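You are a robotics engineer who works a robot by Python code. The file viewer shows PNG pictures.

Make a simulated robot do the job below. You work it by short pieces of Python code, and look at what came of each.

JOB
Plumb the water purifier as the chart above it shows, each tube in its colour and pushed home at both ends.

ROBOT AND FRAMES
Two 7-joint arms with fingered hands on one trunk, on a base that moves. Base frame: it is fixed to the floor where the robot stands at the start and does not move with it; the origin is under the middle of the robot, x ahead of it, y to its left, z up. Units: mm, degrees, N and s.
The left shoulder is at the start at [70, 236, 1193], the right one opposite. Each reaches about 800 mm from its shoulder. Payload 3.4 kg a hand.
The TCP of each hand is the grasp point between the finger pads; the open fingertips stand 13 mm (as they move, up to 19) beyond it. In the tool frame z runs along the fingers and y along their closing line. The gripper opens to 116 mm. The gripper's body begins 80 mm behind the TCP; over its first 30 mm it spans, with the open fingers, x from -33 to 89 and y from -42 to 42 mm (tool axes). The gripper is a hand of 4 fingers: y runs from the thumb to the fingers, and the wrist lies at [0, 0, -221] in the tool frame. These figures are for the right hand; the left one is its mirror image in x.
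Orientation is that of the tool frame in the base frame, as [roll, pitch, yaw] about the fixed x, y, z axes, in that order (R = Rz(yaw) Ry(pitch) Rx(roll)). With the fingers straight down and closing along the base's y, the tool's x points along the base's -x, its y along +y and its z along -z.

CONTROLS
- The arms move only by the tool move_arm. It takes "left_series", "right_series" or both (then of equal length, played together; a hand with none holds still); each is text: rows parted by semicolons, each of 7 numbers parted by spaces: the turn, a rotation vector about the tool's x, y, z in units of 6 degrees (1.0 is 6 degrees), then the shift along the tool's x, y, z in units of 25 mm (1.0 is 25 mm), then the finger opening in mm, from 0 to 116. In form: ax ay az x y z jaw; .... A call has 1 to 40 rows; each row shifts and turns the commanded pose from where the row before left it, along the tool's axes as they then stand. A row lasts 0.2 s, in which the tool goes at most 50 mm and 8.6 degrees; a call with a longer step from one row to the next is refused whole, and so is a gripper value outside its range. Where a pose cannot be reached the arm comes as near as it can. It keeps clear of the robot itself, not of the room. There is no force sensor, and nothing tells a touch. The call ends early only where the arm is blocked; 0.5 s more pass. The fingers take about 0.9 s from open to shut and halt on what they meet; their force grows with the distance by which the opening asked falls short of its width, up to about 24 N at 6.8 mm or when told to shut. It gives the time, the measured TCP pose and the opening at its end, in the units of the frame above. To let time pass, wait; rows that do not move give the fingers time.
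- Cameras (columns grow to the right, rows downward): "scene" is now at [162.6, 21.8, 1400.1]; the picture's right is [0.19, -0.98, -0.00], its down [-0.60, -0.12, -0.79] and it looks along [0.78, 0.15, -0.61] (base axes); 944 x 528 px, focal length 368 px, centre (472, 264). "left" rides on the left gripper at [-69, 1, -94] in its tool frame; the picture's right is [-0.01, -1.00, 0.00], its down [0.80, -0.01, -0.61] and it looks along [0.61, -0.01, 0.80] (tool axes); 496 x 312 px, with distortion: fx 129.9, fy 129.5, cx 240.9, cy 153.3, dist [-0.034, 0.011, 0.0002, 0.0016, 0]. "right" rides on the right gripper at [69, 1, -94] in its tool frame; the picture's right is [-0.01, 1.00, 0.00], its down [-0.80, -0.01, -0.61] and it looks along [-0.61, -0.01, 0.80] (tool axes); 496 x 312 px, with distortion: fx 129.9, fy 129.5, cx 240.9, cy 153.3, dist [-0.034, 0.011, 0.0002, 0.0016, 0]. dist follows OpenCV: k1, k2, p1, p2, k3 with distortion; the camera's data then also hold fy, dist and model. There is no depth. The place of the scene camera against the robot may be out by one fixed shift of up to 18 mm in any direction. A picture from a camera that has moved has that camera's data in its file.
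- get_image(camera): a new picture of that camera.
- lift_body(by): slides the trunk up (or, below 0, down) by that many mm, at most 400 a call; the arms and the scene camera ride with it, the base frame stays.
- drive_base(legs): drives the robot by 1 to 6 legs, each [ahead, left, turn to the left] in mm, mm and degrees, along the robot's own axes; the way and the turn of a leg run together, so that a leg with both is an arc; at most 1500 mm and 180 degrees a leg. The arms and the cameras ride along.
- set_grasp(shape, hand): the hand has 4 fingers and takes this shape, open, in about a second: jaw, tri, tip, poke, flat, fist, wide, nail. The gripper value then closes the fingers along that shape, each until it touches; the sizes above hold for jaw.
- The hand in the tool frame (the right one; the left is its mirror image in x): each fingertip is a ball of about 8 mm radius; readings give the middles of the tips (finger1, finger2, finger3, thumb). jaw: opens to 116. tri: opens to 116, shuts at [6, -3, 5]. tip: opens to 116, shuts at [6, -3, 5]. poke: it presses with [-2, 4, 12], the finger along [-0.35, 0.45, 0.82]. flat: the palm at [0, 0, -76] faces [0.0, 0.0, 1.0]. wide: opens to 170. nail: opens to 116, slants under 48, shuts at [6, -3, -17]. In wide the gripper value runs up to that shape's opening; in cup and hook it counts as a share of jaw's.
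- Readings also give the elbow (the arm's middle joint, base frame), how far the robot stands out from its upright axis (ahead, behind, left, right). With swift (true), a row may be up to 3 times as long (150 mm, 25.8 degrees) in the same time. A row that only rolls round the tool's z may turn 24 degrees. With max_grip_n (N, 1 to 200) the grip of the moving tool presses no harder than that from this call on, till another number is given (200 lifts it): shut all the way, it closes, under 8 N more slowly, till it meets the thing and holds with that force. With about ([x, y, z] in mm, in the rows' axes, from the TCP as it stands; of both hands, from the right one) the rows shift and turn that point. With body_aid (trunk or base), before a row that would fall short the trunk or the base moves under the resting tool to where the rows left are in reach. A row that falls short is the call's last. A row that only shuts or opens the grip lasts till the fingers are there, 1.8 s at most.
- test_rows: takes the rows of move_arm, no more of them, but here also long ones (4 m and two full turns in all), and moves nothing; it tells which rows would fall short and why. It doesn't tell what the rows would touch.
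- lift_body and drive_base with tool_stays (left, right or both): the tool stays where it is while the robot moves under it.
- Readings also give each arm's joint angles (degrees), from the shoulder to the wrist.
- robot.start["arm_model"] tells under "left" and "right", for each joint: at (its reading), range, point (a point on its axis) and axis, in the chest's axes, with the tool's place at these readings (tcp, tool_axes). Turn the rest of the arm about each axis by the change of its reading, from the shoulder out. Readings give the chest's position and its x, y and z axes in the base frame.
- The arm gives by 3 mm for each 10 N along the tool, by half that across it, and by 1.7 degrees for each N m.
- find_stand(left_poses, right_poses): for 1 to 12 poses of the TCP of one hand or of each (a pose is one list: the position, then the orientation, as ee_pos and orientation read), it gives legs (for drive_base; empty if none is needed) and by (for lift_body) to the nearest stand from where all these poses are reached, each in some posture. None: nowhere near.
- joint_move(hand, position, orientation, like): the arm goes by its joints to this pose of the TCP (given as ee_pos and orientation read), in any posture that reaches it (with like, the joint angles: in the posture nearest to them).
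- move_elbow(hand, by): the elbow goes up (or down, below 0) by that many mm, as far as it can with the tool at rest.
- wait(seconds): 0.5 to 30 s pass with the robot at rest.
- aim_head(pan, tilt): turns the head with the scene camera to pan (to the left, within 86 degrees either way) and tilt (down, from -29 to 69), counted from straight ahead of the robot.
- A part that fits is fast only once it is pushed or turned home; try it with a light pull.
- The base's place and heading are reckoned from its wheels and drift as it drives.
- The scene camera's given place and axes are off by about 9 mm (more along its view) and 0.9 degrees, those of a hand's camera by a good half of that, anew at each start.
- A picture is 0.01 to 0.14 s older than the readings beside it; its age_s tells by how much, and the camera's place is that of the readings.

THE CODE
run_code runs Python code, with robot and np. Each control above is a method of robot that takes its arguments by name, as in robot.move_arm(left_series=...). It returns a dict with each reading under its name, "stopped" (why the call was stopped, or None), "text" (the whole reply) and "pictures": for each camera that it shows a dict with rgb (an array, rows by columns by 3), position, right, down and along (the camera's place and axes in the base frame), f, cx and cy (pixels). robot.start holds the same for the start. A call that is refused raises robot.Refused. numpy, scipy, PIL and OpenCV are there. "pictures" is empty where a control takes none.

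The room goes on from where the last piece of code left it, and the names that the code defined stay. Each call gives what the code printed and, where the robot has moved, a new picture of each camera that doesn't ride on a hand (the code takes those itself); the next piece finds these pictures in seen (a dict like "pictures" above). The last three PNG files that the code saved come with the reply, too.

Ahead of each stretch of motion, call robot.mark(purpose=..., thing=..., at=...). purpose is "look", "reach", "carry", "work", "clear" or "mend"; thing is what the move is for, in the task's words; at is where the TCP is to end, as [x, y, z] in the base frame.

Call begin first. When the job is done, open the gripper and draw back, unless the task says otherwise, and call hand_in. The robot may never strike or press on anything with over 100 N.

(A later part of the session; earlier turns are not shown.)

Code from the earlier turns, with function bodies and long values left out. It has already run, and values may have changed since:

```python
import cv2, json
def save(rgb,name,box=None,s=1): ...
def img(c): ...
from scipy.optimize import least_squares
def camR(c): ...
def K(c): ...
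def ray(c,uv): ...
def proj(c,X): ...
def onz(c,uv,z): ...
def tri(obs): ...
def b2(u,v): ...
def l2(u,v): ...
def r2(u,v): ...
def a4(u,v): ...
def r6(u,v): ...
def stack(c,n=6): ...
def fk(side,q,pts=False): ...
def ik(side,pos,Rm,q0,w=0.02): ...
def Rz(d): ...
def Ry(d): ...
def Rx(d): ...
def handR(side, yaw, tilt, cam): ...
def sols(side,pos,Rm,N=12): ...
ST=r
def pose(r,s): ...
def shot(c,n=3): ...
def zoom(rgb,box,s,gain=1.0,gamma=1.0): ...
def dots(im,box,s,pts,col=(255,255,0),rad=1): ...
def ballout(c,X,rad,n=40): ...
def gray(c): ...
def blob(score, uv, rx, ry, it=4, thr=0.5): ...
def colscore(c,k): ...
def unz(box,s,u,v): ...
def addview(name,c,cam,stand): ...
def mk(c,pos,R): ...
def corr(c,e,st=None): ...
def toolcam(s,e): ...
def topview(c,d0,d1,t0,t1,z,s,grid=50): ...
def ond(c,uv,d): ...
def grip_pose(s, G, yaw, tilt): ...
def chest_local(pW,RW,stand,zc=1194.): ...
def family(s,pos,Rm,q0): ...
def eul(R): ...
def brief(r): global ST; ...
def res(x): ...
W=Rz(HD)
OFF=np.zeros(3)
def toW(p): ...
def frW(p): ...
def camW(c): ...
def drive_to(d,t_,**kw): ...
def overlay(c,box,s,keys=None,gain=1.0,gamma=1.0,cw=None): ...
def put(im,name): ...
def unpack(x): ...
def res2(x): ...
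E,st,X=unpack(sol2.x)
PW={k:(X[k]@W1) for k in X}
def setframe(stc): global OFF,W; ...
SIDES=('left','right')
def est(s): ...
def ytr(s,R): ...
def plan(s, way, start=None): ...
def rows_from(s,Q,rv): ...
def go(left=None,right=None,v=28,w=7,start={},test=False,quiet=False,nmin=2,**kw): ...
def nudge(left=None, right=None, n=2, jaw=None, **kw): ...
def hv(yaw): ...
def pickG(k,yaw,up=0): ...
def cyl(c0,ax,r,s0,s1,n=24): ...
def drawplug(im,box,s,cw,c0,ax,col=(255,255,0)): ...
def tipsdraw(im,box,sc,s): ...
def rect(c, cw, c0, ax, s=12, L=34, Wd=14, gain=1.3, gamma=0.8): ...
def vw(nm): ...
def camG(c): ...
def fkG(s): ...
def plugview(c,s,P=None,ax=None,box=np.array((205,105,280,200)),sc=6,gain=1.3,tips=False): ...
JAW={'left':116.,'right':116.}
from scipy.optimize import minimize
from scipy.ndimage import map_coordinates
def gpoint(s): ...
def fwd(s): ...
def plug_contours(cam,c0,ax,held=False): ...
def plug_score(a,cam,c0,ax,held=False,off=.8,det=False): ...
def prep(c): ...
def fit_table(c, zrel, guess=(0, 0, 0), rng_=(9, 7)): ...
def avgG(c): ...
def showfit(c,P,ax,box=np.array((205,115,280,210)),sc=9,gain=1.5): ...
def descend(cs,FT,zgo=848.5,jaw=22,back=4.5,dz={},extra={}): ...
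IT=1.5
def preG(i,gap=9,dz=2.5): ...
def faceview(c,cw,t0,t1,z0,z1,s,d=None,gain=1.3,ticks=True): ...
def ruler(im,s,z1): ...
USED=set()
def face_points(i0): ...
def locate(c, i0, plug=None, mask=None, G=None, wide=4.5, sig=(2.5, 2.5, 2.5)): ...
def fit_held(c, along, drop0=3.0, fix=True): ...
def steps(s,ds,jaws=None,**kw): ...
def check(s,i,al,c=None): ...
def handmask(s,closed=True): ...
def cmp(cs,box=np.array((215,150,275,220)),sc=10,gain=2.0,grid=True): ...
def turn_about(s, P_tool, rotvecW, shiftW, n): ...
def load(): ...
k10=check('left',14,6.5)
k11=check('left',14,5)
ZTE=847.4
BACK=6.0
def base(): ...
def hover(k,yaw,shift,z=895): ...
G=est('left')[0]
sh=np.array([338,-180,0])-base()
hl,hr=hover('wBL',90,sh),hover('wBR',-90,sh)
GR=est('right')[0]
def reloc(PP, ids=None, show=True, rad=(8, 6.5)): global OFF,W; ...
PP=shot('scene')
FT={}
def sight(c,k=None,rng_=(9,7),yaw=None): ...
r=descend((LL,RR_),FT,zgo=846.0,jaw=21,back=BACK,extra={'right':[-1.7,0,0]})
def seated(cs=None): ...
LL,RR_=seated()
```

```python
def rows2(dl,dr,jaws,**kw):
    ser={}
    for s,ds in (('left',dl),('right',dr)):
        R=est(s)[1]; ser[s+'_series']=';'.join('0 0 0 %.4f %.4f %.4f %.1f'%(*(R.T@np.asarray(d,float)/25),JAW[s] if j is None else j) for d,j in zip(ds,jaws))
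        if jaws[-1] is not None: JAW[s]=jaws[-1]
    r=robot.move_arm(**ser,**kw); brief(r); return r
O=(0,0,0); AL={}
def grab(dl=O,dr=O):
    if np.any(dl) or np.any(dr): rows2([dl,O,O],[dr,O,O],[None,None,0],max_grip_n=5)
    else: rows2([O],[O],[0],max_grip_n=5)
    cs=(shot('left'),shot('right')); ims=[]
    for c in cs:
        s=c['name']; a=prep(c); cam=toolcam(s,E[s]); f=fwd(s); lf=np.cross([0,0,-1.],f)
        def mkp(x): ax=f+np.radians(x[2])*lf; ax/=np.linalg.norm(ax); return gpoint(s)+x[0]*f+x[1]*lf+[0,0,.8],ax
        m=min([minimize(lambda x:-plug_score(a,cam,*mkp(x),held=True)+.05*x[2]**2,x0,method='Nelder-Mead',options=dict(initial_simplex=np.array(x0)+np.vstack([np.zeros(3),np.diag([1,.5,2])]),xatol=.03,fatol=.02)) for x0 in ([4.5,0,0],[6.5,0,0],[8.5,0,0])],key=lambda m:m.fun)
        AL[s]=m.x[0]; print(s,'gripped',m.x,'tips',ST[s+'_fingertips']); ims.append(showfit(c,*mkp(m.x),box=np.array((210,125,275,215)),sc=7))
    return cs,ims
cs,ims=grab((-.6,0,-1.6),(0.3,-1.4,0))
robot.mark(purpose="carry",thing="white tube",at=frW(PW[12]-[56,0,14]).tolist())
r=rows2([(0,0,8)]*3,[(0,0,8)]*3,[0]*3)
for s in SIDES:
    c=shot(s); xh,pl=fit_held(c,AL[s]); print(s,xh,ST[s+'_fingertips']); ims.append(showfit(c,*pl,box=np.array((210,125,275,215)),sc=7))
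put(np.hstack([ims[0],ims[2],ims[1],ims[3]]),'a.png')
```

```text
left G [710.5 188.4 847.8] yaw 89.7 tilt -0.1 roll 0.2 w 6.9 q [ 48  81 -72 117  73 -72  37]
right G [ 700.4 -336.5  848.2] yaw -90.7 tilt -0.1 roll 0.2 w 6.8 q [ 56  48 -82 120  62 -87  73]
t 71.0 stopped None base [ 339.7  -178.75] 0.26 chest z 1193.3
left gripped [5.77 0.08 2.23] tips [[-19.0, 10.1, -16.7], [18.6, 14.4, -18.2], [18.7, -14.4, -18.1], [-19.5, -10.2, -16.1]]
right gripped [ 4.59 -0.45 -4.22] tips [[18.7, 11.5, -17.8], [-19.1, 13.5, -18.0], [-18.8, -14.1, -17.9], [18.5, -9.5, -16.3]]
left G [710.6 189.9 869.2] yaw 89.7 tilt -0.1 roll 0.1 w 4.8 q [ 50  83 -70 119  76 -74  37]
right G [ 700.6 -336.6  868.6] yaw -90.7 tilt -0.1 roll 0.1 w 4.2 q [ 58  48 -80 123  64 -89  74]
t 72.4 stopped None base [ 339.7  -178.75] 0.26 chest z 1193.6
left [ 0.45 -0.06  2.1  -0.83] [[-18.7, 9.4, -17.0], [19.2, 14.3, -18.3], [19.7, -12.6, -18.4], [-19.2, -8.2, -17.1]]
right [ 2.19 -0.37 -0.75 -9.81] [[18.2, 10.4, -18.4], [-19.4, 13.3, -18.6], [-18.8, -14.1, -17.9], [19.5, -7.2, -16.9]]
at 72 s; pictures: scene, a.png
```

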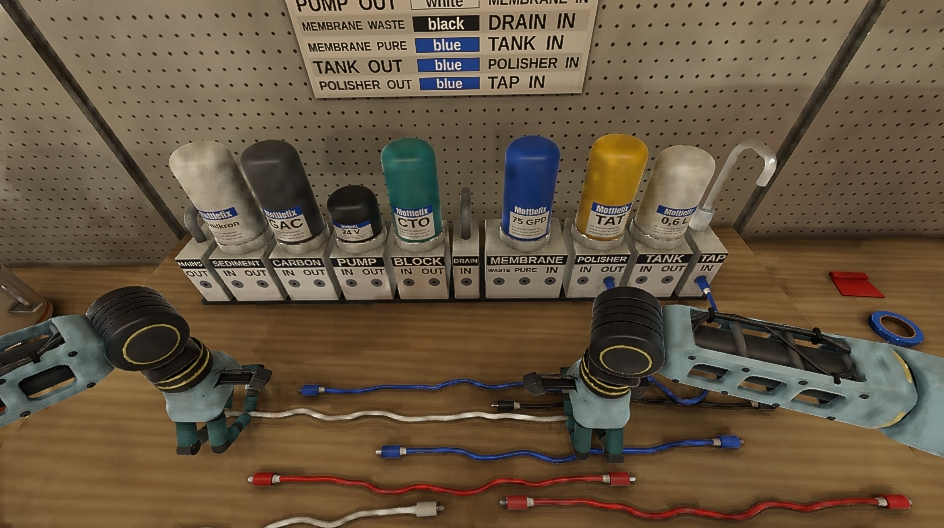

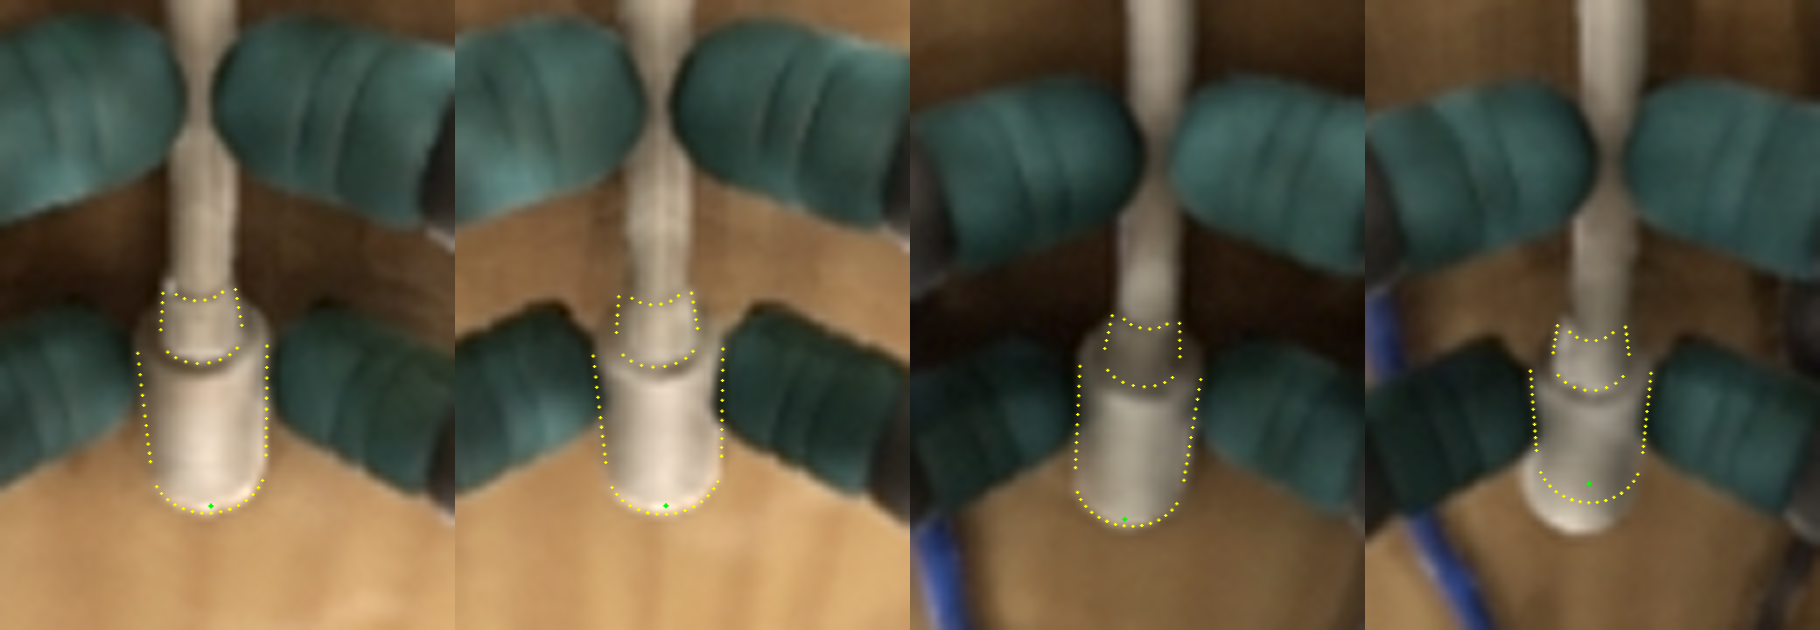

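```python
def heldpose(s,x,along):
    f=fwd(s); lf=np.cross([0,0,-1.],f); ax=f+np.radians(x[2])*lf+np.radians(x[3])*np.array([0,0,-1.]); ax/=np.linalg.norm(ax)
    return gpoint(s)+x[1]*lf+[0,0,x[0]]+along*ax,ax
def fit_held(c,along,prior=None,sig=(1.5,.8,5,2.0),k=1.5):
    s=c['name']; cam=toolcam(s,E[s]); a=prep(c); pr=np.array([1.2,0,0,0]) if prior is None else np.array(prior)
    cost=lambda x:-plug_score(a,cam,*heldpose(s,x,along),held=True)+k*np.sum(((x-pr)/sig)**2)
    st_=sorted([(cost(x),tuple(x)) for x in [pr+[i,0,j,0] for i in (-1.2,0,1.2) for j in (-5,-2.5,0,2.5,5)]])[:3]
    best=min([minimize(cost,x0,method='Nelder-Mead',options=dict(initial_simplex=np.array(x0)+np.vstack([np.zeros(4),np.diag([.5,.4,1.5,1.])]),xatol=.03,fatol=.02)) for _,x0 in st_],key=lambda m:m.fun)
    return best.x,heldpose(s,best.x,along)
HX={}; HC={}; ims=[]
for s in SIDES:
    c=shot(s); xh,pl=fit_held(c,AL[s]); HX[s]=xh; HC[s]=c; print(s,AL[s],xh); ims.append(showfit(c,*pl,box=np.array((215,140,275,210)),sc=13))
put(np.hstack(ims),'a.png')
```

```text
left 5.7681559565548115 [ 0.52 -0.04  2.   -0.5 ]
right 4.5877885590618614 [-0.19 -0.93 -3.83  0.05]
at 72 s; pictures: a.png
```

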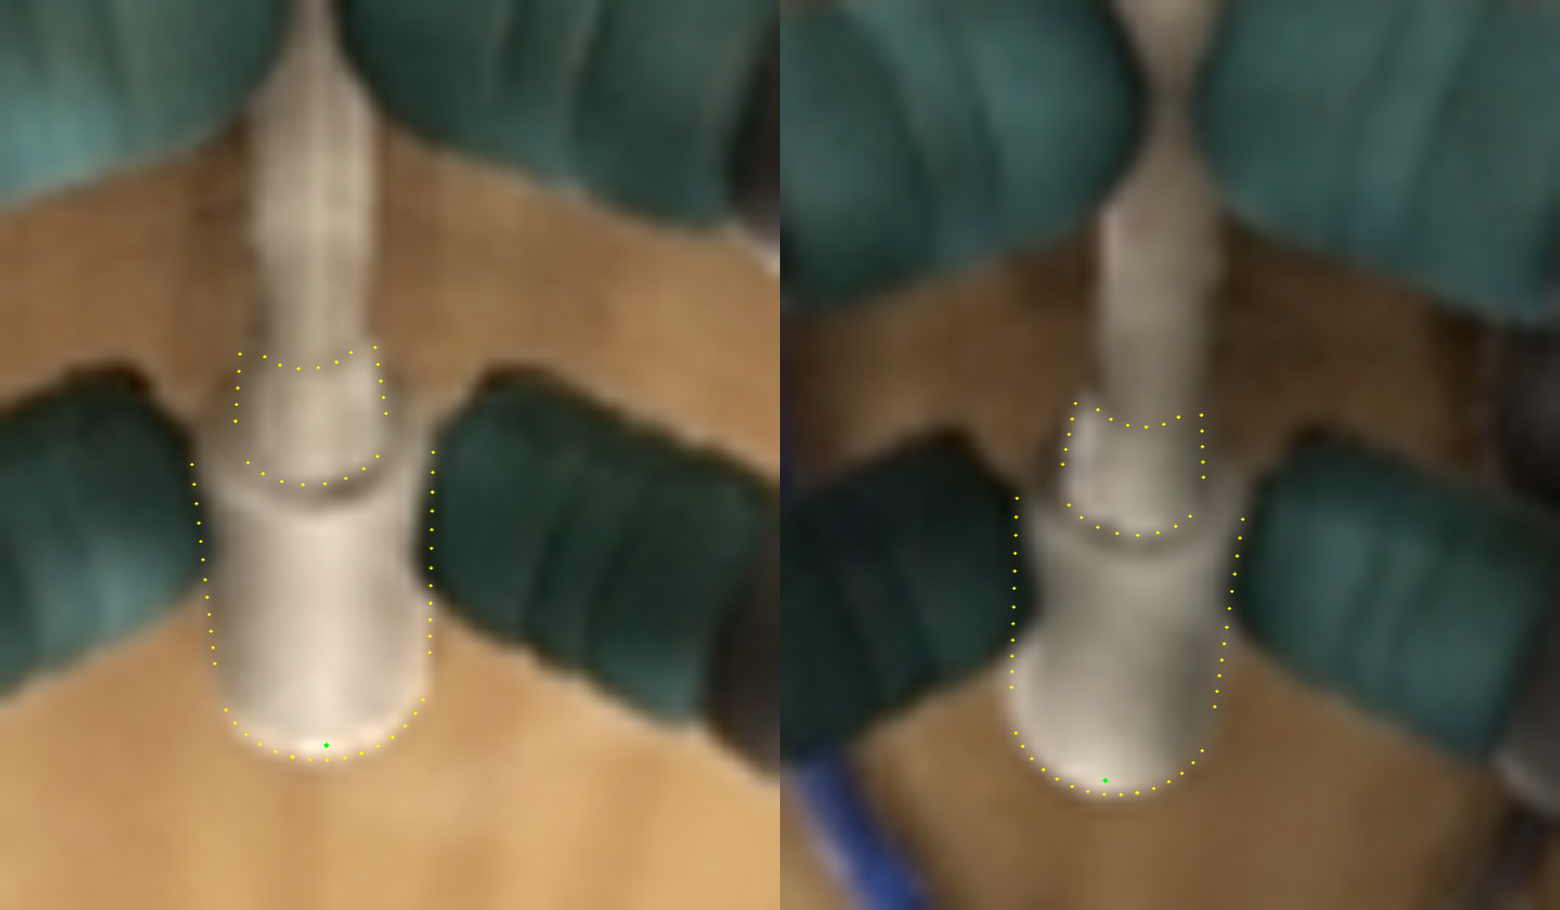

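```python
AL['right']=5.9; HX['right']=np.array([.9,-.8,-3.8,0]); HX['left']=np.array([.6,0,1.0,0]); AL['left']=5.9
def pre(s,i,gap=8.,zt=.6):
    # hand pose that puts the pin's tip gap mm before port i
    yaw=-HX[s][2]*.8; R=handR(s,yaw,IT,'rear'); P,ax=heldpose(s,HX[s],AL[s])
    return PW[i]+[-gap,0,zt]-R@(P+21.5*ax-gpoint(s)),yaw
def check(s,i,c=None,free=True):
    c=c or shot(s); xh,pl=fit_held(c,AL[s],prior=HX[s],sig=(.8,.4,2,1.5)); lo=locate(c,i,pl)
    tip=lo['G']+lo['R']@(pl[0]+21.5*pl[1]-gpoint(s))
    print(s,'held(drop,side,yaw,pitch)',xh,'G-port',lo['G']-PW[i],'tip-port',tip-PW[i],'loc',lo['x'][:3],{str(k):v for k,v in lo['info'].items()})
    box=np.array((205,150,280,222)); im=showfit(c,*pl,box=box,sc=10); dots(im,box,10,lo['uv'],(255,0,0),1)
    return dict(c=c,xh=xh,pl=pl,lo=lo,e=tip-PW[i],im=im)
(gl,yl),(gr,yr)=pre('left',6),pre('right',12)
r=go(left=[((730,160,935),75,0,0),((800,70,965),40,1,0),((865,12,935),8,IT,0),(gl,yl,IT,0)],
     right=[((725,-330,935),-75,0,0),((800,-315,965),-38,1,0),((865,-306,935),-5,IT,0),(gr,yr,IT,0)],v=28,w=7)
kl=check('left',6); kr=check('right',12); print(load())
put(np.hstack([kl['im'],kr['im']]),'a.png')
```

```text
left G [894.    3.6 900.8] yaw -1.0 tilt 1.5 roll -0.1 w 4.4 q [ 67  36 -73  83  70 -90 -47]
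right G [ 893.9 -302.3  901.8] yaw 3.0 tilt 1.4 roll 0.1 w 4.0 q [ 72  28 -80  80  73 -87 -42]
t 77.3 stopped None base [ 339.7  -178.75] 0.26 chest z 1194.7
left held(drop,side,yaw,pitch) [ 1.03 -0.08  0.55  0.56] G-port [-35.85  -1.42   1.43] tip-port [-8.45 -1.7   0.76] loc [ 1.02 -0.46  0.27] {'b': (21, 0.3), 'r3': (16, -0.1), 'r5': (6, -0.35), 'r6': (24, -0.15), 'r9': (15, 0.01), 't': (42, -0.2)}
right held(drop,side,yaw,pitch) [ 0.75 -0.49 -3.89 -0.59] G-port [-36.03  -0.46   2.59] tip-port [-8.6  -1.23  1.82] loc [ 1.08 -1.07 -0.57] {'b': (36, 0.21), 'r11': (10, -0.2), 'r12': (23, -0.1), 'r15': (36, 0.0), 'r16': (36, 0.0), 'r9': (19, -0.1), 't': (49, -0.3)}
pitch -0.0034
at 77 s; pictures: scene, a.png
```

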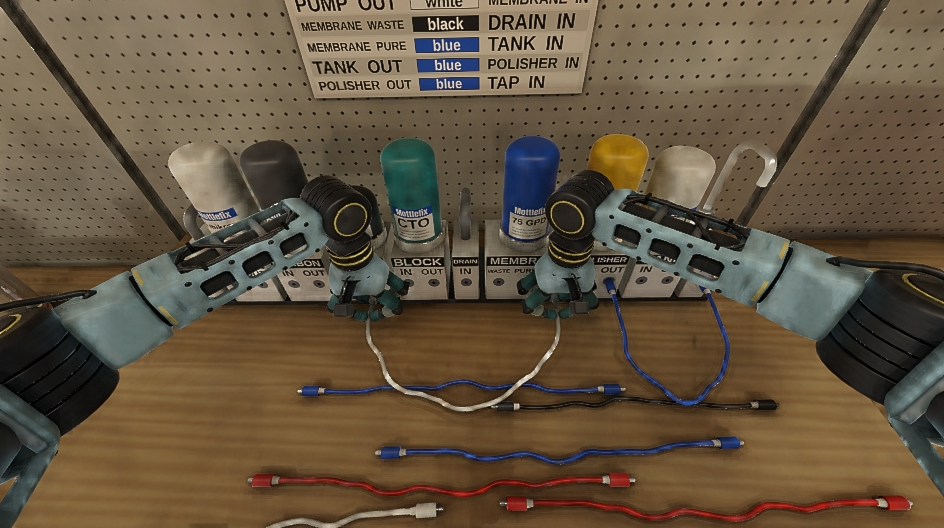

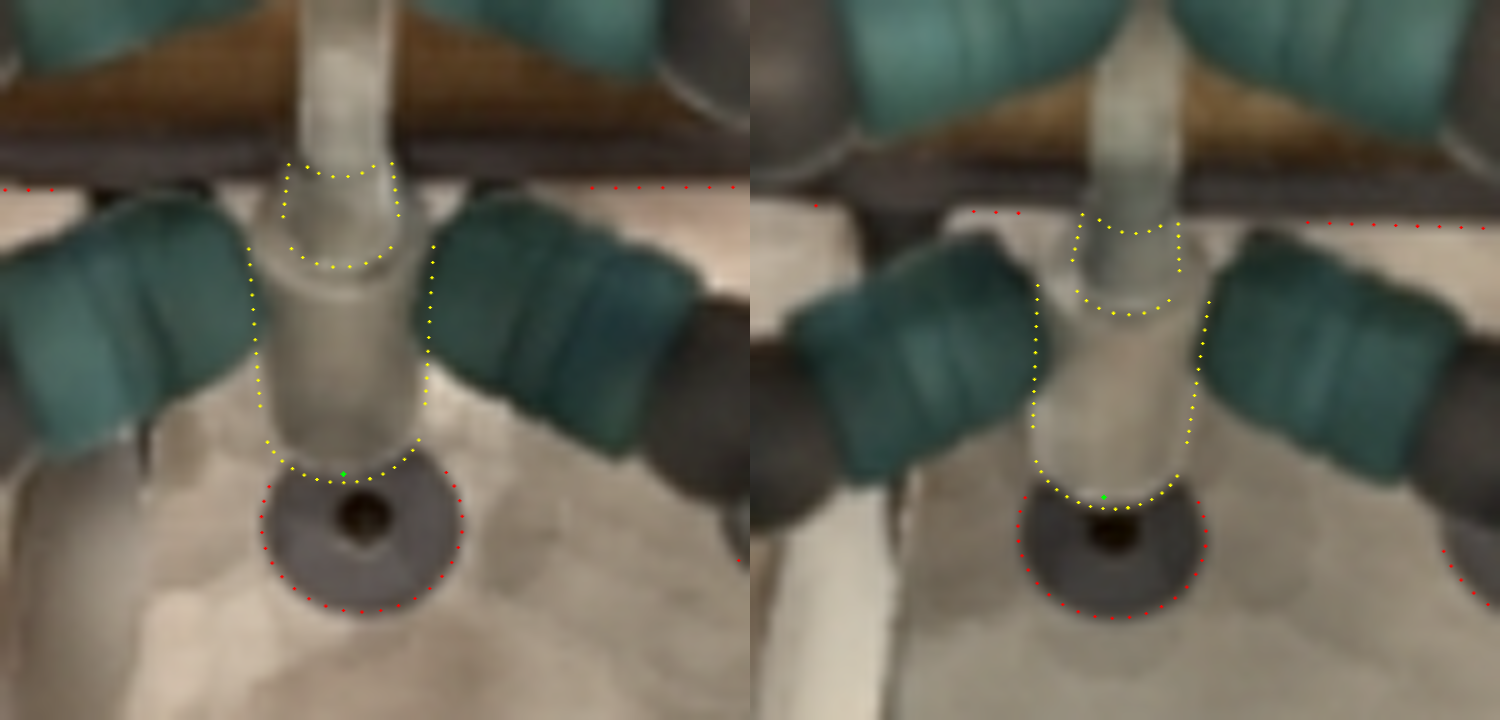

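```python
def enter_rows(k,depth=3.2,zt=.7):
    e=k['e']; D=depth-e[0]; return [(D*.2,-e[1],zt-e[2]),(D*.3,0,0),(D*.3,0,0),(D*.2,0,0)]
robot.mark(purpose="work",thing="white tube into PUMP OUT and MEMBRANE IN",at=frW(PW[12]-[37,0,14]).tolist())
r=rows2(enter_rows(kl),enter_rows(kr),[0]*4)
kl2=check('left',6); kr2=check('right',12); print(load())
bxx=np.array((220,160,270,215))
put(cmp([kl['c'],kl2['c'],kr['c'],kr2['c']],box=bxx,sc=9,gain=1.6),'a.png')
```

```text
left G [905.1   5.4 898.9] yaw -0.9 tilt 1.5 roll -0.1 w 4.3 q [ 68  34 -73  79  70 -89 -49]
right G [ 904.1 -300.4  899.5] yaw 3.0 tilt 1.5 roll 0.1 w 4.0 q [ 73  26 -80  76  73 -87 -44]
t 78.6 stopped None base [ 339.6  -178.72] 0.26 chest z 1194.9
left held(drop,side,yaw,pitch) [0.77 0.1  1.63 1.01] G-port [-25.98   0.55   0.11] tip-port [1.42 0.97 0.07] loc [ 0.33 -0.02  0.42] {'b': (15, 0.3), 'r3': (24, -0.09), 'r6': (18, -0.4), 'r9': (29, -0.01), 't': (40, -0.21)}
right held(drop,side,yaw,pitch) [ 0.73 -0.66 -3.55  0.42] G-port [-25.97   1.18   0.66] tip-port [1.47 0.38 0.39] loc [ 0.21 -0.89 -0.57] {'b': (31, 0.21), 'r12': (18, -0.2), 'r15': (36, 0.0), 'r16': (35, -0.0), 'r9': (28, -0.01), 't': (47, -0.2)}
pitch -0.0024
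at 79 s; pictures: scene, a.png
```

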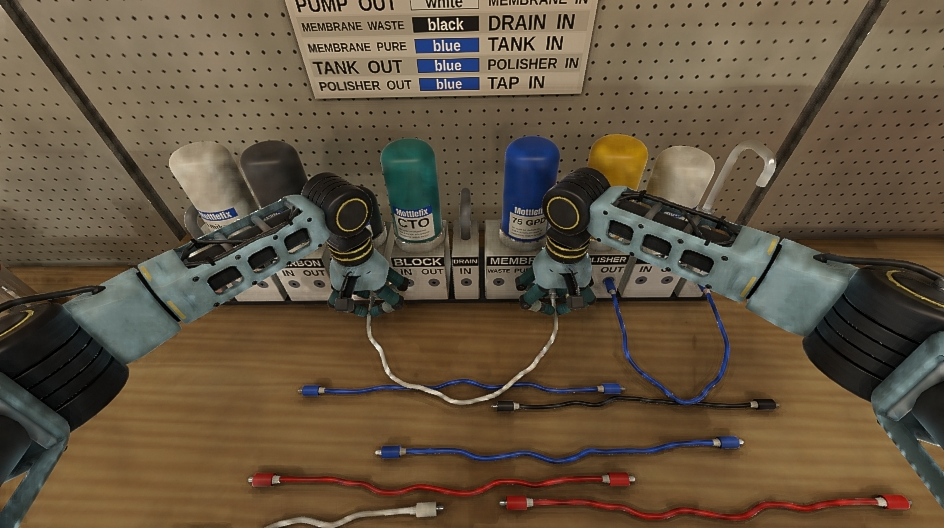

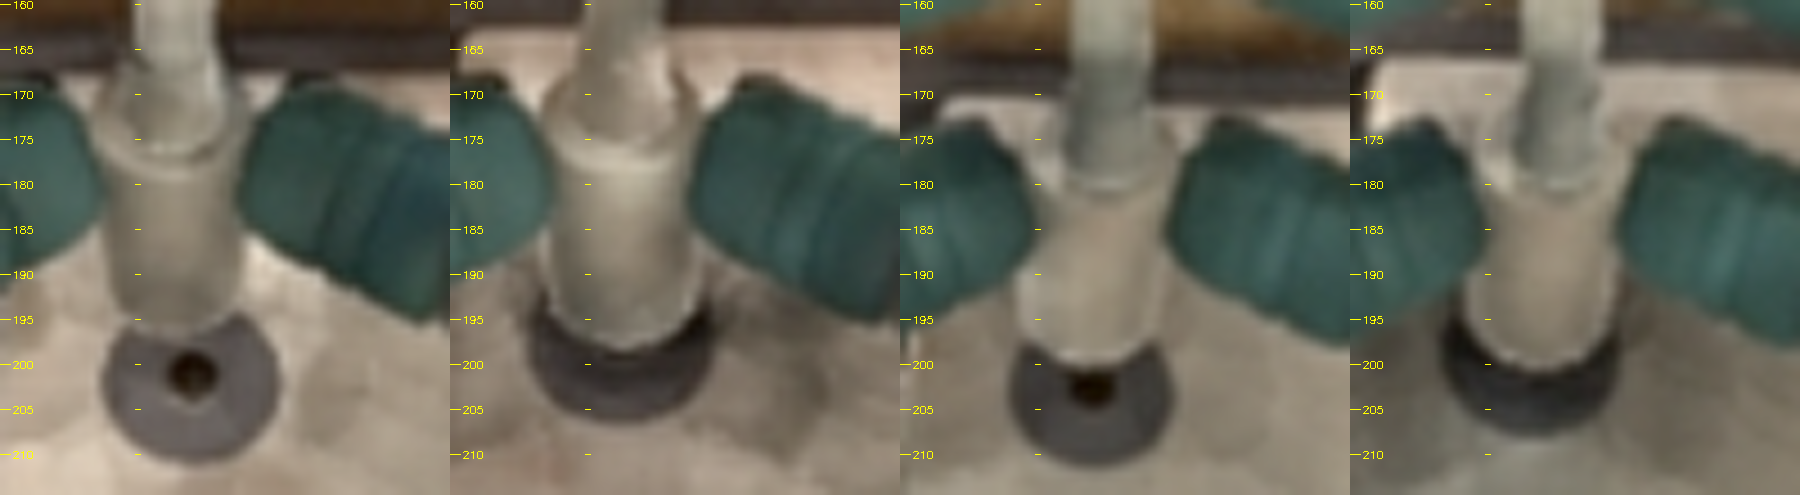

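```python
r=rows2([(1.5,-.4,1.5)]+[(2.7,0,0)]*5,[(1.5,0,1.0)]+[(2.7,0,0)]*5,[0]*6,max_grip_n=8)
kl3=check('left',6); kr3=check('right',12); print(load())
put(cmp([kl2['c'],kl3['c'],kr2['c'],kr3['c']],box=bxx,sc=9,gain=1.6),'a.png')
```

```text
left G [914.9   5.7 901.6] yaw -1.1 tilt 1.6 roll -0.1 w 3.4 q [ 69  32 -73  74  70 -89 -51]
right G [ 915.1 -299.7  901.2] yaw 3.2 tilt 1.8 roll 0.0 w 2.8 q [ 73  24 -80  70  73 -87 -47]
t 80.1 stopped None base [ 339.48 -178.78] 0.26 chest z 1195.3
left held(drop,side,yaw,pitch) [ 1.07  0.19 -0.13  0.93] G-port [-15.22   0.09   2.5 ] tip-port [12.18 -0.23  2.1 ] loc [ 0.88 -0.94  0.24] {'b': (8, 0.31), 'r3': (36, -0.0), 'r7': (8, -0.07), 'r9': (35, -0.0), 't': (41, -0.2)}
right held(drop,side,yaw,pitch) [ 0.75 -0.66 -1.91 -0.68] G-port [-14.42   0.57   2.25] tip-port [13.02  0.56  1.54] loc [ 0.98 -1.14 -0.67] {'b': (25, 0.2), 'r13': (5, 0.09), 'r15': (36, 0.09), 'r16': (25, 0.0), 'r9': (36, 0.05), 't': (48, -0.2)}
pitch 0.0018
at 80 s; pictures: scene, a.png
```

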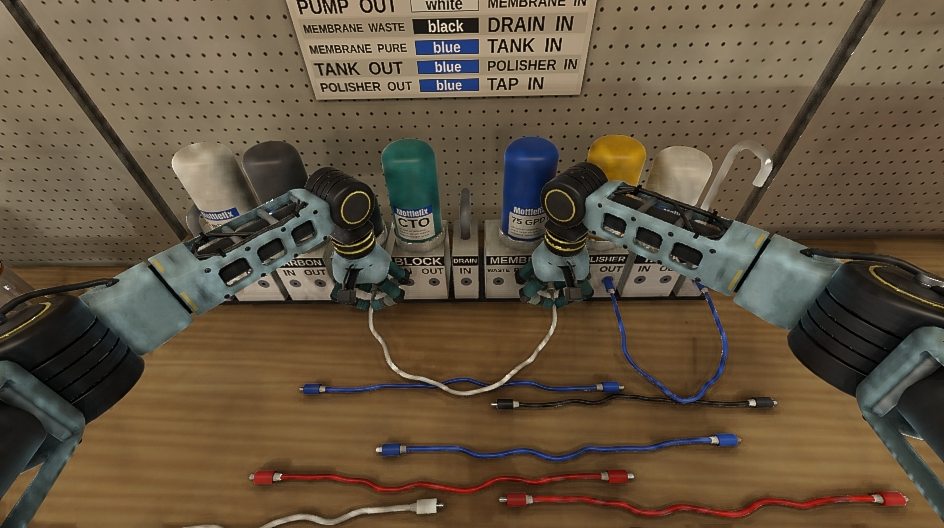

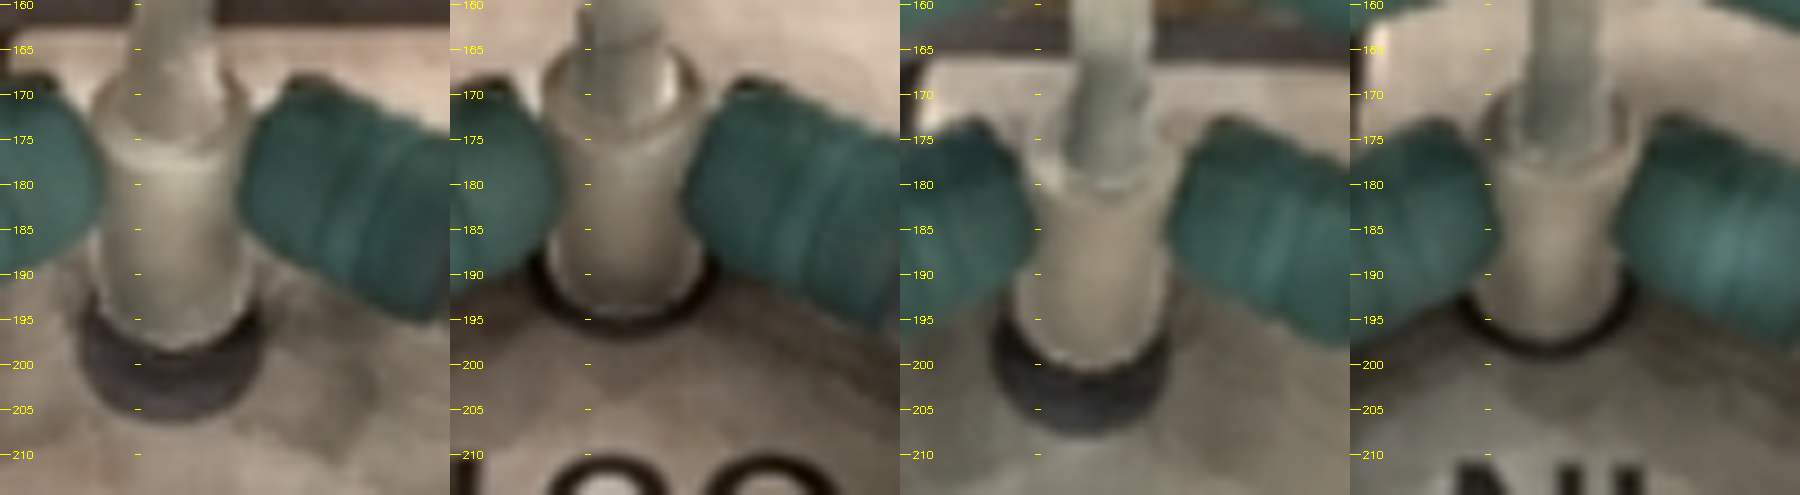

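```python
r=rows2([(-4,0,0),(-3.5,0,0),(-3,0,0)],[(-4,0,0),(-3.5,0,0),(-3,0,0)],[0]*3)
kl4=check('left',6); kr4=check('right',12); print(load())
put(cmp([kl3['c'],kl4['c'],kr3['c'],kr4['c']],box=bxx,sc=9,gain=1.6),'a.png')
PP=shot('scene'); put(topview(camW(PP)|{'position':frW(camW(PP)['position'])}|dict(zip(('right','down','along'),(W@camR(camW(PP))).T)),600,940,-650,150,845,2.3),'b.png')
```

```text
left G [913.    5.2 900.3] yaw -0.8 tilt 1.5 roll -0.2 w 3.6 q [ 68  34 -73  78  70 -90 -50]
right G [ 914.  -300.3  900.8] yaw 3.1 tilt 1.7 roll 0.0 w 2.7 q [ 73  25 -80  74  73 -87 -45]
t 81.2 stopped None base [ 340.24 -178.71] 0.26 chest z 1195.4
left held(drop,side,yaw,pitch) [-0.03  0.14  0.11  1.86] G-port [-16.92  -0.1    2.01] tip-port [10.46 -0.32  3.07] loc [ 0.89 -0.62 -0.12] {'b': (8, 0.28), 'r3': (36, -0.03), 'r7': (2, -0.12), 'r9': (36, 0.02), 't': (40, -0.11)}
right held(drop,side,yaw,pitch) [ 2.44 -0.95 -0.55 -0.38] G-port [-15.89   0.47   1.83] tip-port [11.56  0.8  -0.46] loc [ 0.81 -0.92 -0.36] {'b': (25, 0.3), 'r13': (5, 0.0), 'r15': (36, 0.09), 'r16': (26, 0.05), 'r9': (36, 0.08), 't': (49, -0.2)}
pitch -0.0048
at 81 s; pictures: scene, a.png, b.png
```

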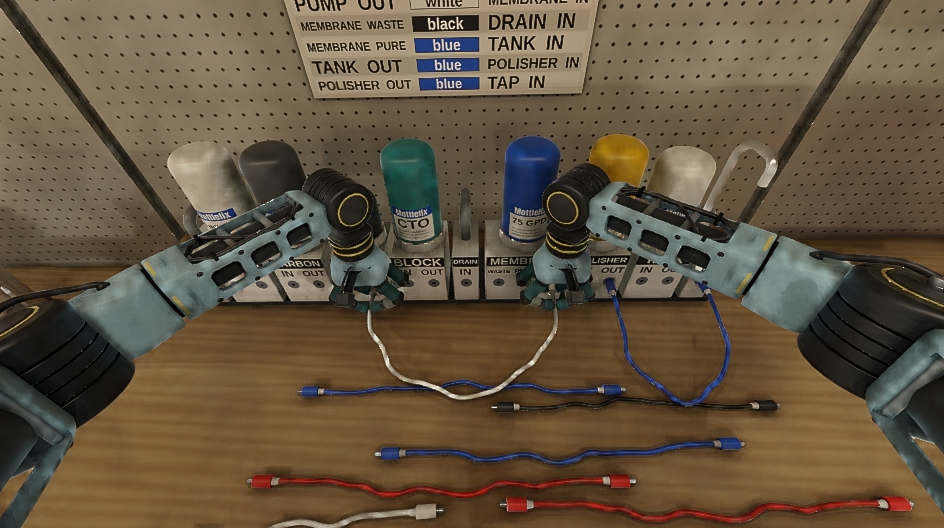

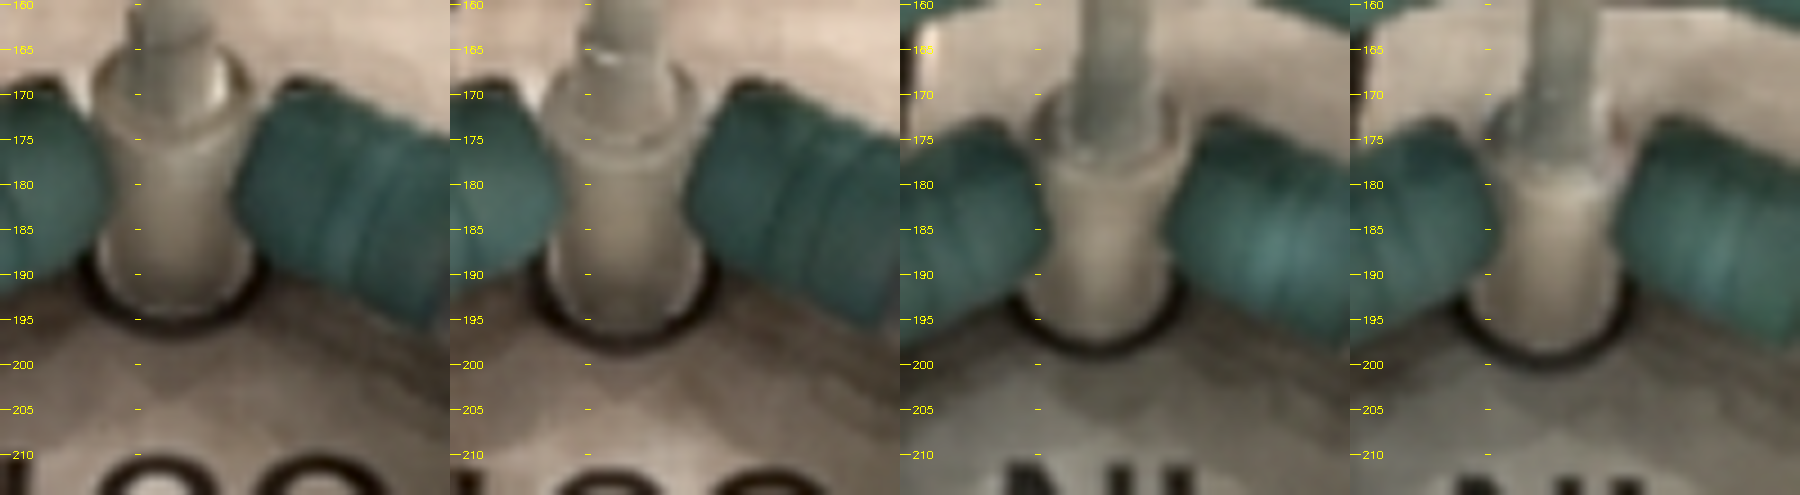

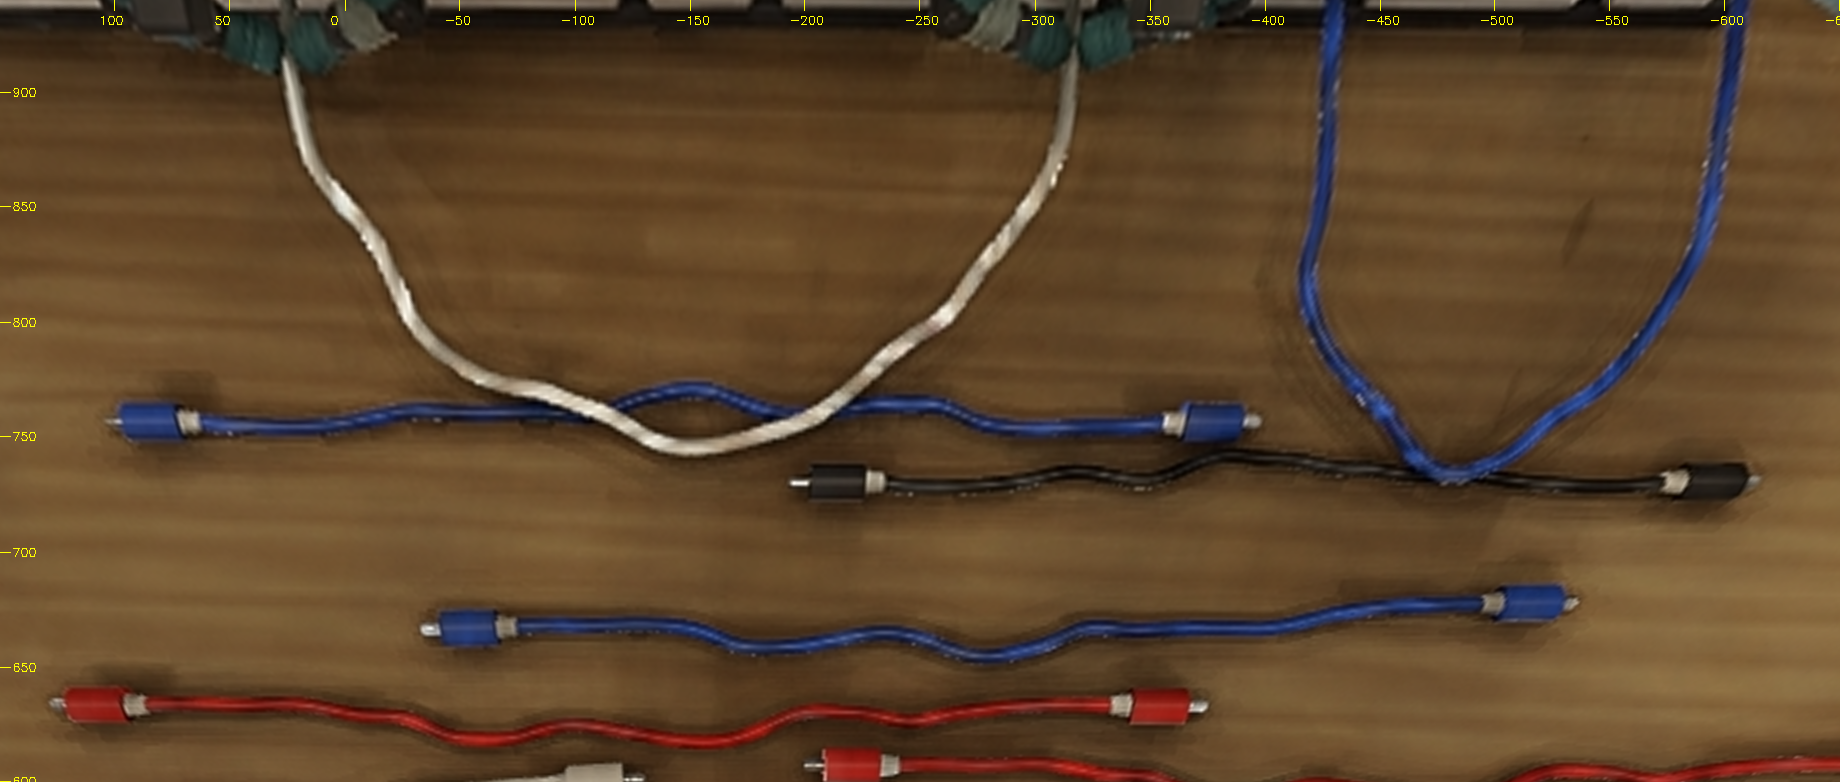

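```python
USED|={6,12}
robot.mark(purpose="clear",thing="white tube",at=frW([890,-302,930]).tolist())
r=rows2([(2,0,0)],[(2,0,0)],[20])
GL,GR=est('left')[0],est('right')[0]
robot.mark(purpose="reach",thing="black tube",at=frW(PW['kR']).tolist())
Z0=np.zeros(3); hl,hr=hover('kL',90,Z0),hover('kR',-90,Z0)
r=go(left=[(GL+[-2,0,28],0,IT,24),((865,-15,955),15,0,24),((775,-140,945),62,0,22),(hl,90,0,20)],
     right=[(GR+[-2,0,28],0,IT,24),((865,-340,960),-15,0,24),((775,-510,950),-62,0,22),(hr,-90,0,21)],v=34,w=7.5)
LL=shot('left'); RR_=shot('right')
put(np.hstack([sight(LL,'kL'),sight(RR_,'kR')]),'b.png')
put(np.hstack([zoom(LL['rgb'],(100,40,340,240),4,1.4,.8),zoom(RR_['rgb'],(160,40,400,240),4,1.4,.8)]),'a.png')
```

```text
left G [911.    5.7 900.3] yaw -1.0 tilt 1.2 roll -0.2 w 19.5 q [ 68  33 -73  77  70 -90 -50]
right G [ 912.9 -299.9  899.2] yaw 3.0 tilt 1.4 roll 0.1 w 20.8 q [ 73  25 -80  74  73 -87 -46]
t 82.2 stopped None base [ 339.48 -178.78] 0.26 chest z 1194.4
left G [ 730.  -221.4  894.3] yaw 89.9 tilt 0.1 roll 0.3 w 19.9 q [  59    5  -76   92   59 -100   79]
right G [ 731.3 -585.5  895.3] yaw -89.5 tilt 0.0 roll -0.1 w 21.7 q [ 57  85 -73 114  81 -77  29]
t 86.7 stopped None base [ 339.7  -178.75] 0.26 chest z 1193.2
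left G [ 729.83 -220.29  894.28] expected [6.82 1.42] fit [ 6.99  0.38 -2.61] score 144
right G [ 730.22 -585.61  894.97] expected [ 5.71 -1.4 ] fit [ 2.37 -1.55  0.09] score 116
at 87 s; pictures: scene, b.png, a.png
```

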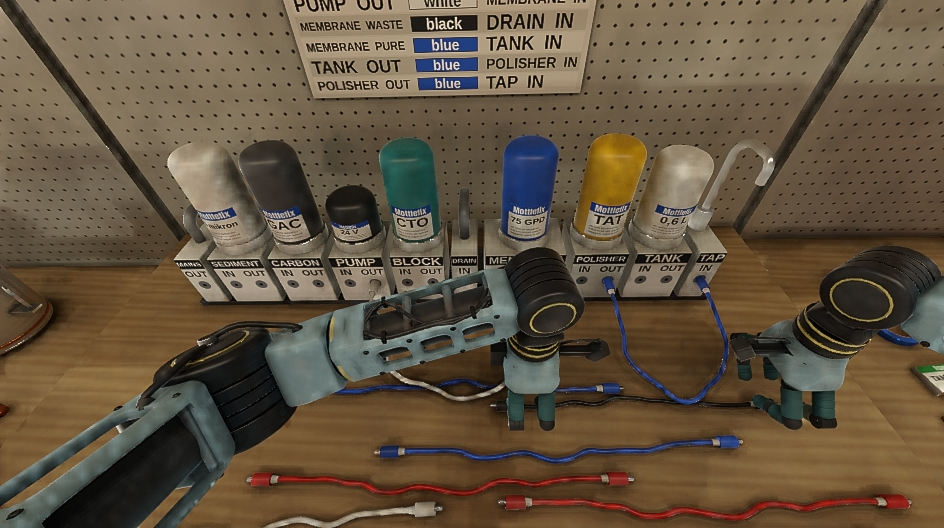

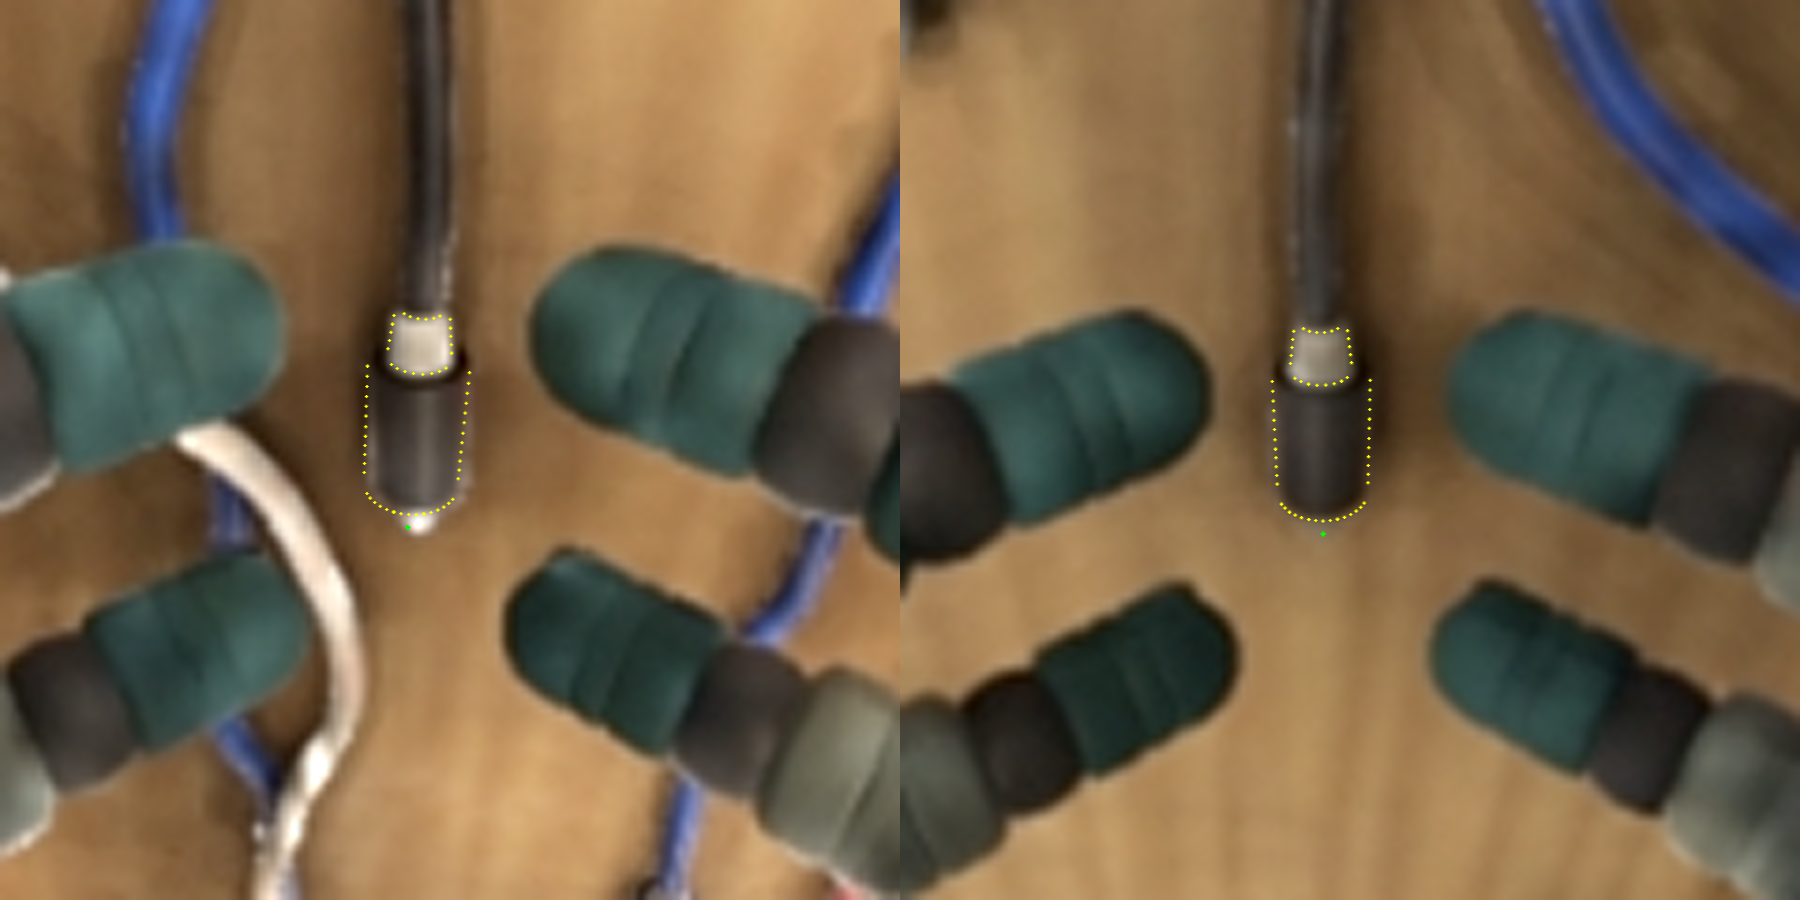

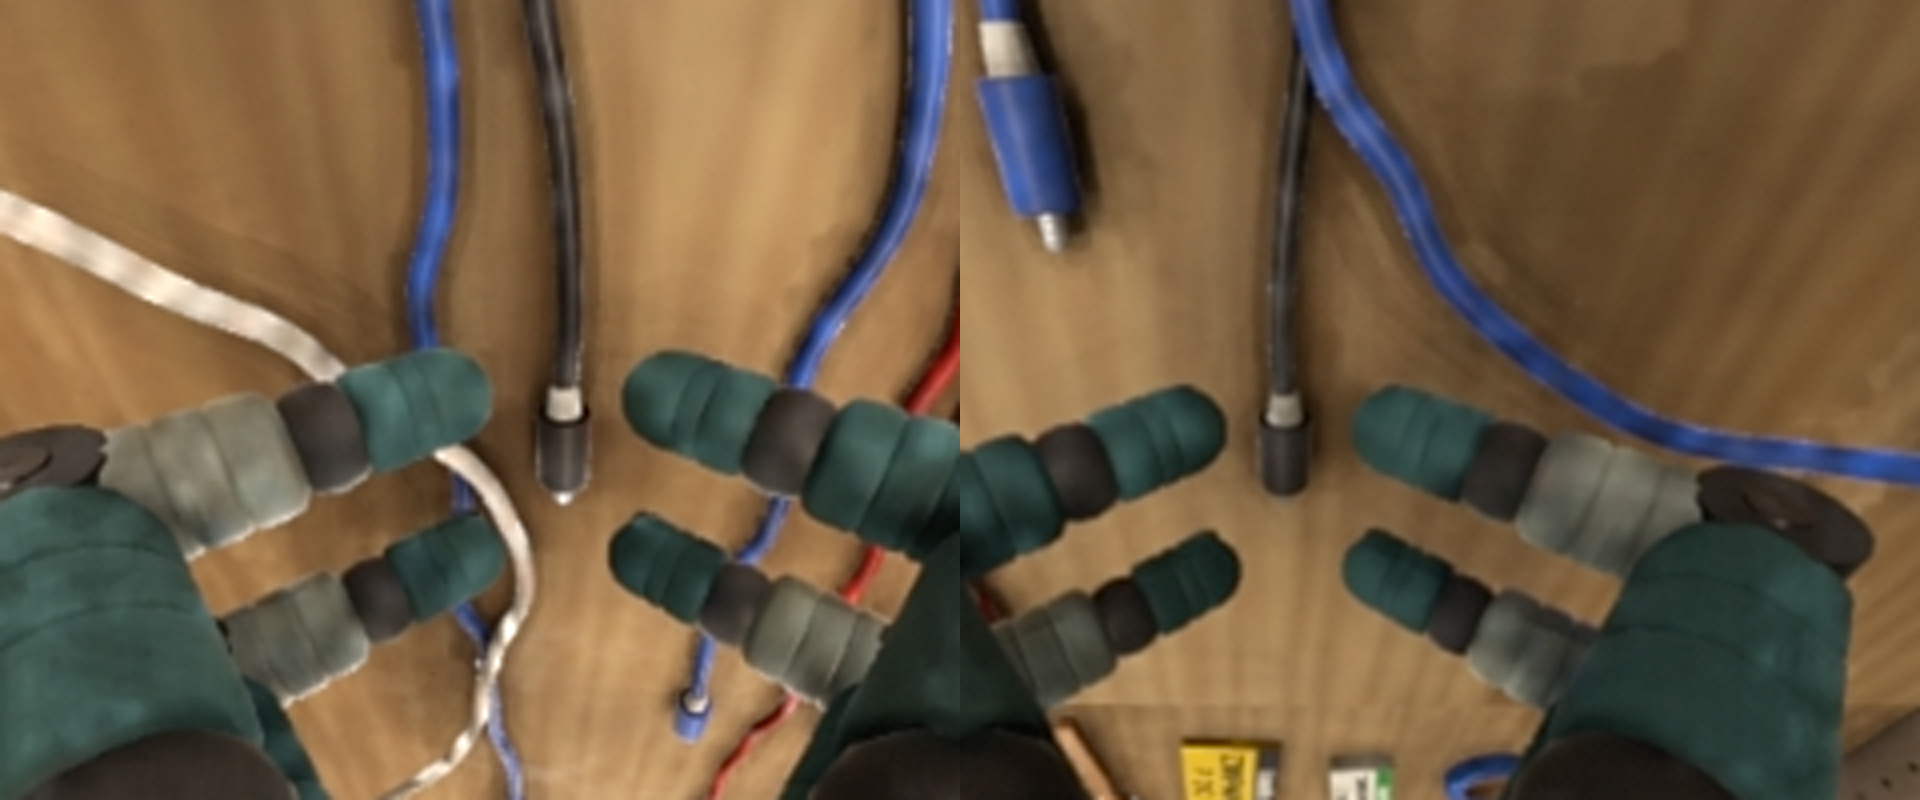

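```python
def handcam(c,G=None):
    s=c['name']; tc=toolcam(s,E[s]); R=est(s)[1]; T=(avgG(c) if G is None else G)-R@gpoint(s); return mk(c,T+R@tc['position'],R@camR(tc))
cwS=camW(PP); poly=np.array([(743,-150),(748,-185),(760,-207),(779,-232),(802,-260),(850,-297)],float)
poly=np.vstack([np.linspace(a,b_,30) for a,b_ in zip(poly[:-1],poly[1:])]); pu=proj(cwS,np.c_[poly,np.full(len(poly),845)])
cwL=handcam(LL)
for uv in [(530,570),(500,500),(455,460),(335,375),(260,320),(130,270)]:
    u=unz((100,40),4,*uv); best=min([(np.linalg.norm(pu-proj(cwS,onz(cwL,u,z)),axis=1).min(),z) for z in np.arange(838,890,.5)]); print(onz(cwL,u,best[1]),round(best[0],2))
for uv in [(428,330),(462,495)]: print('blue',onz(cwL,unz((100,40),4,*uv),843.2))
```

```text
[ 738.33 -177.7   863.  ] 0.01
[ 749.21 -185.53  840.5 ] 0.67
[ 759.47 -209.47  850.  ] 0.13
[ 780.91 -243.18  862.  ] 0.21
[ 791.58 -257.86  865.5 ] 0.09
[ 805.09 -271.53  876.  ] 0.43
blue [ 763.28 -245.92  843.2 ]
blue [ 760.73 -189.95  843.2 ]
at 87 s; pictures: none, as the robot has not moved
```

```python
FT['left'][2]=-0.8; FT['left'][1]=0.7
def descend(cs,FT,zgo=845.5,back=BACK,dz={},extra={},jaw=None):
    way={};start={}
    for c in cs:
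        s=c['name']; G=avgG(c); R=est(s)[1]; y0=ytr(s,R)[0]; x=FT[s]; yaw=y0+x[2]; j=JAW[s] if jaw is None else jaw
        Pc=G+Rz(y0)@[x[0],x[1],0]; T=Pc-back*hv(yaw)+np.array(extra.get(s,[0,0,0])); T[2]=zgo+dz.get(s,0)
        start[s]=(G,R); mid=T.copy(); mid[2]=T[2]+0.45*(G[2]-T[2]); way[s]=[(mid,yaw,0,j),(T,yaw,0,j)]
    return go(**way,start=start,v=12)
r=descend((LL,RR_),FT,extra={'left':[-2,0,0]})
LL,RR_=seated()
```

```text
left G [ 727.3 -218.2  848.1] yaw 89.1 tilt -0.2 roll -0.1 w 19.9 q [ 56   6 -80  89  56 -94  77]
right G [ 727.9 -581.6  848.8] yaw -89.5 tilt 0.0 roll 0.0 w 21.8 q [ 53  82 -76 111  77 -71  30]
t 88.5 stopped None base [ 339.7  -178.75] 0.26 chest z 1194.9
left G [ 726.08 -219.07  848.65] fit [ 7.27 -2.19  0.53] score 133 tips z [-17.7, -17.6, -16.8, -17.5]
right G [ 727.08 -581.16  849.18] fit [7.38 1.54 0.08] score 118 tips z [-17.7, -18.4, -17.3, -18.2]
at 89 s; pictures: scene, a.png
```

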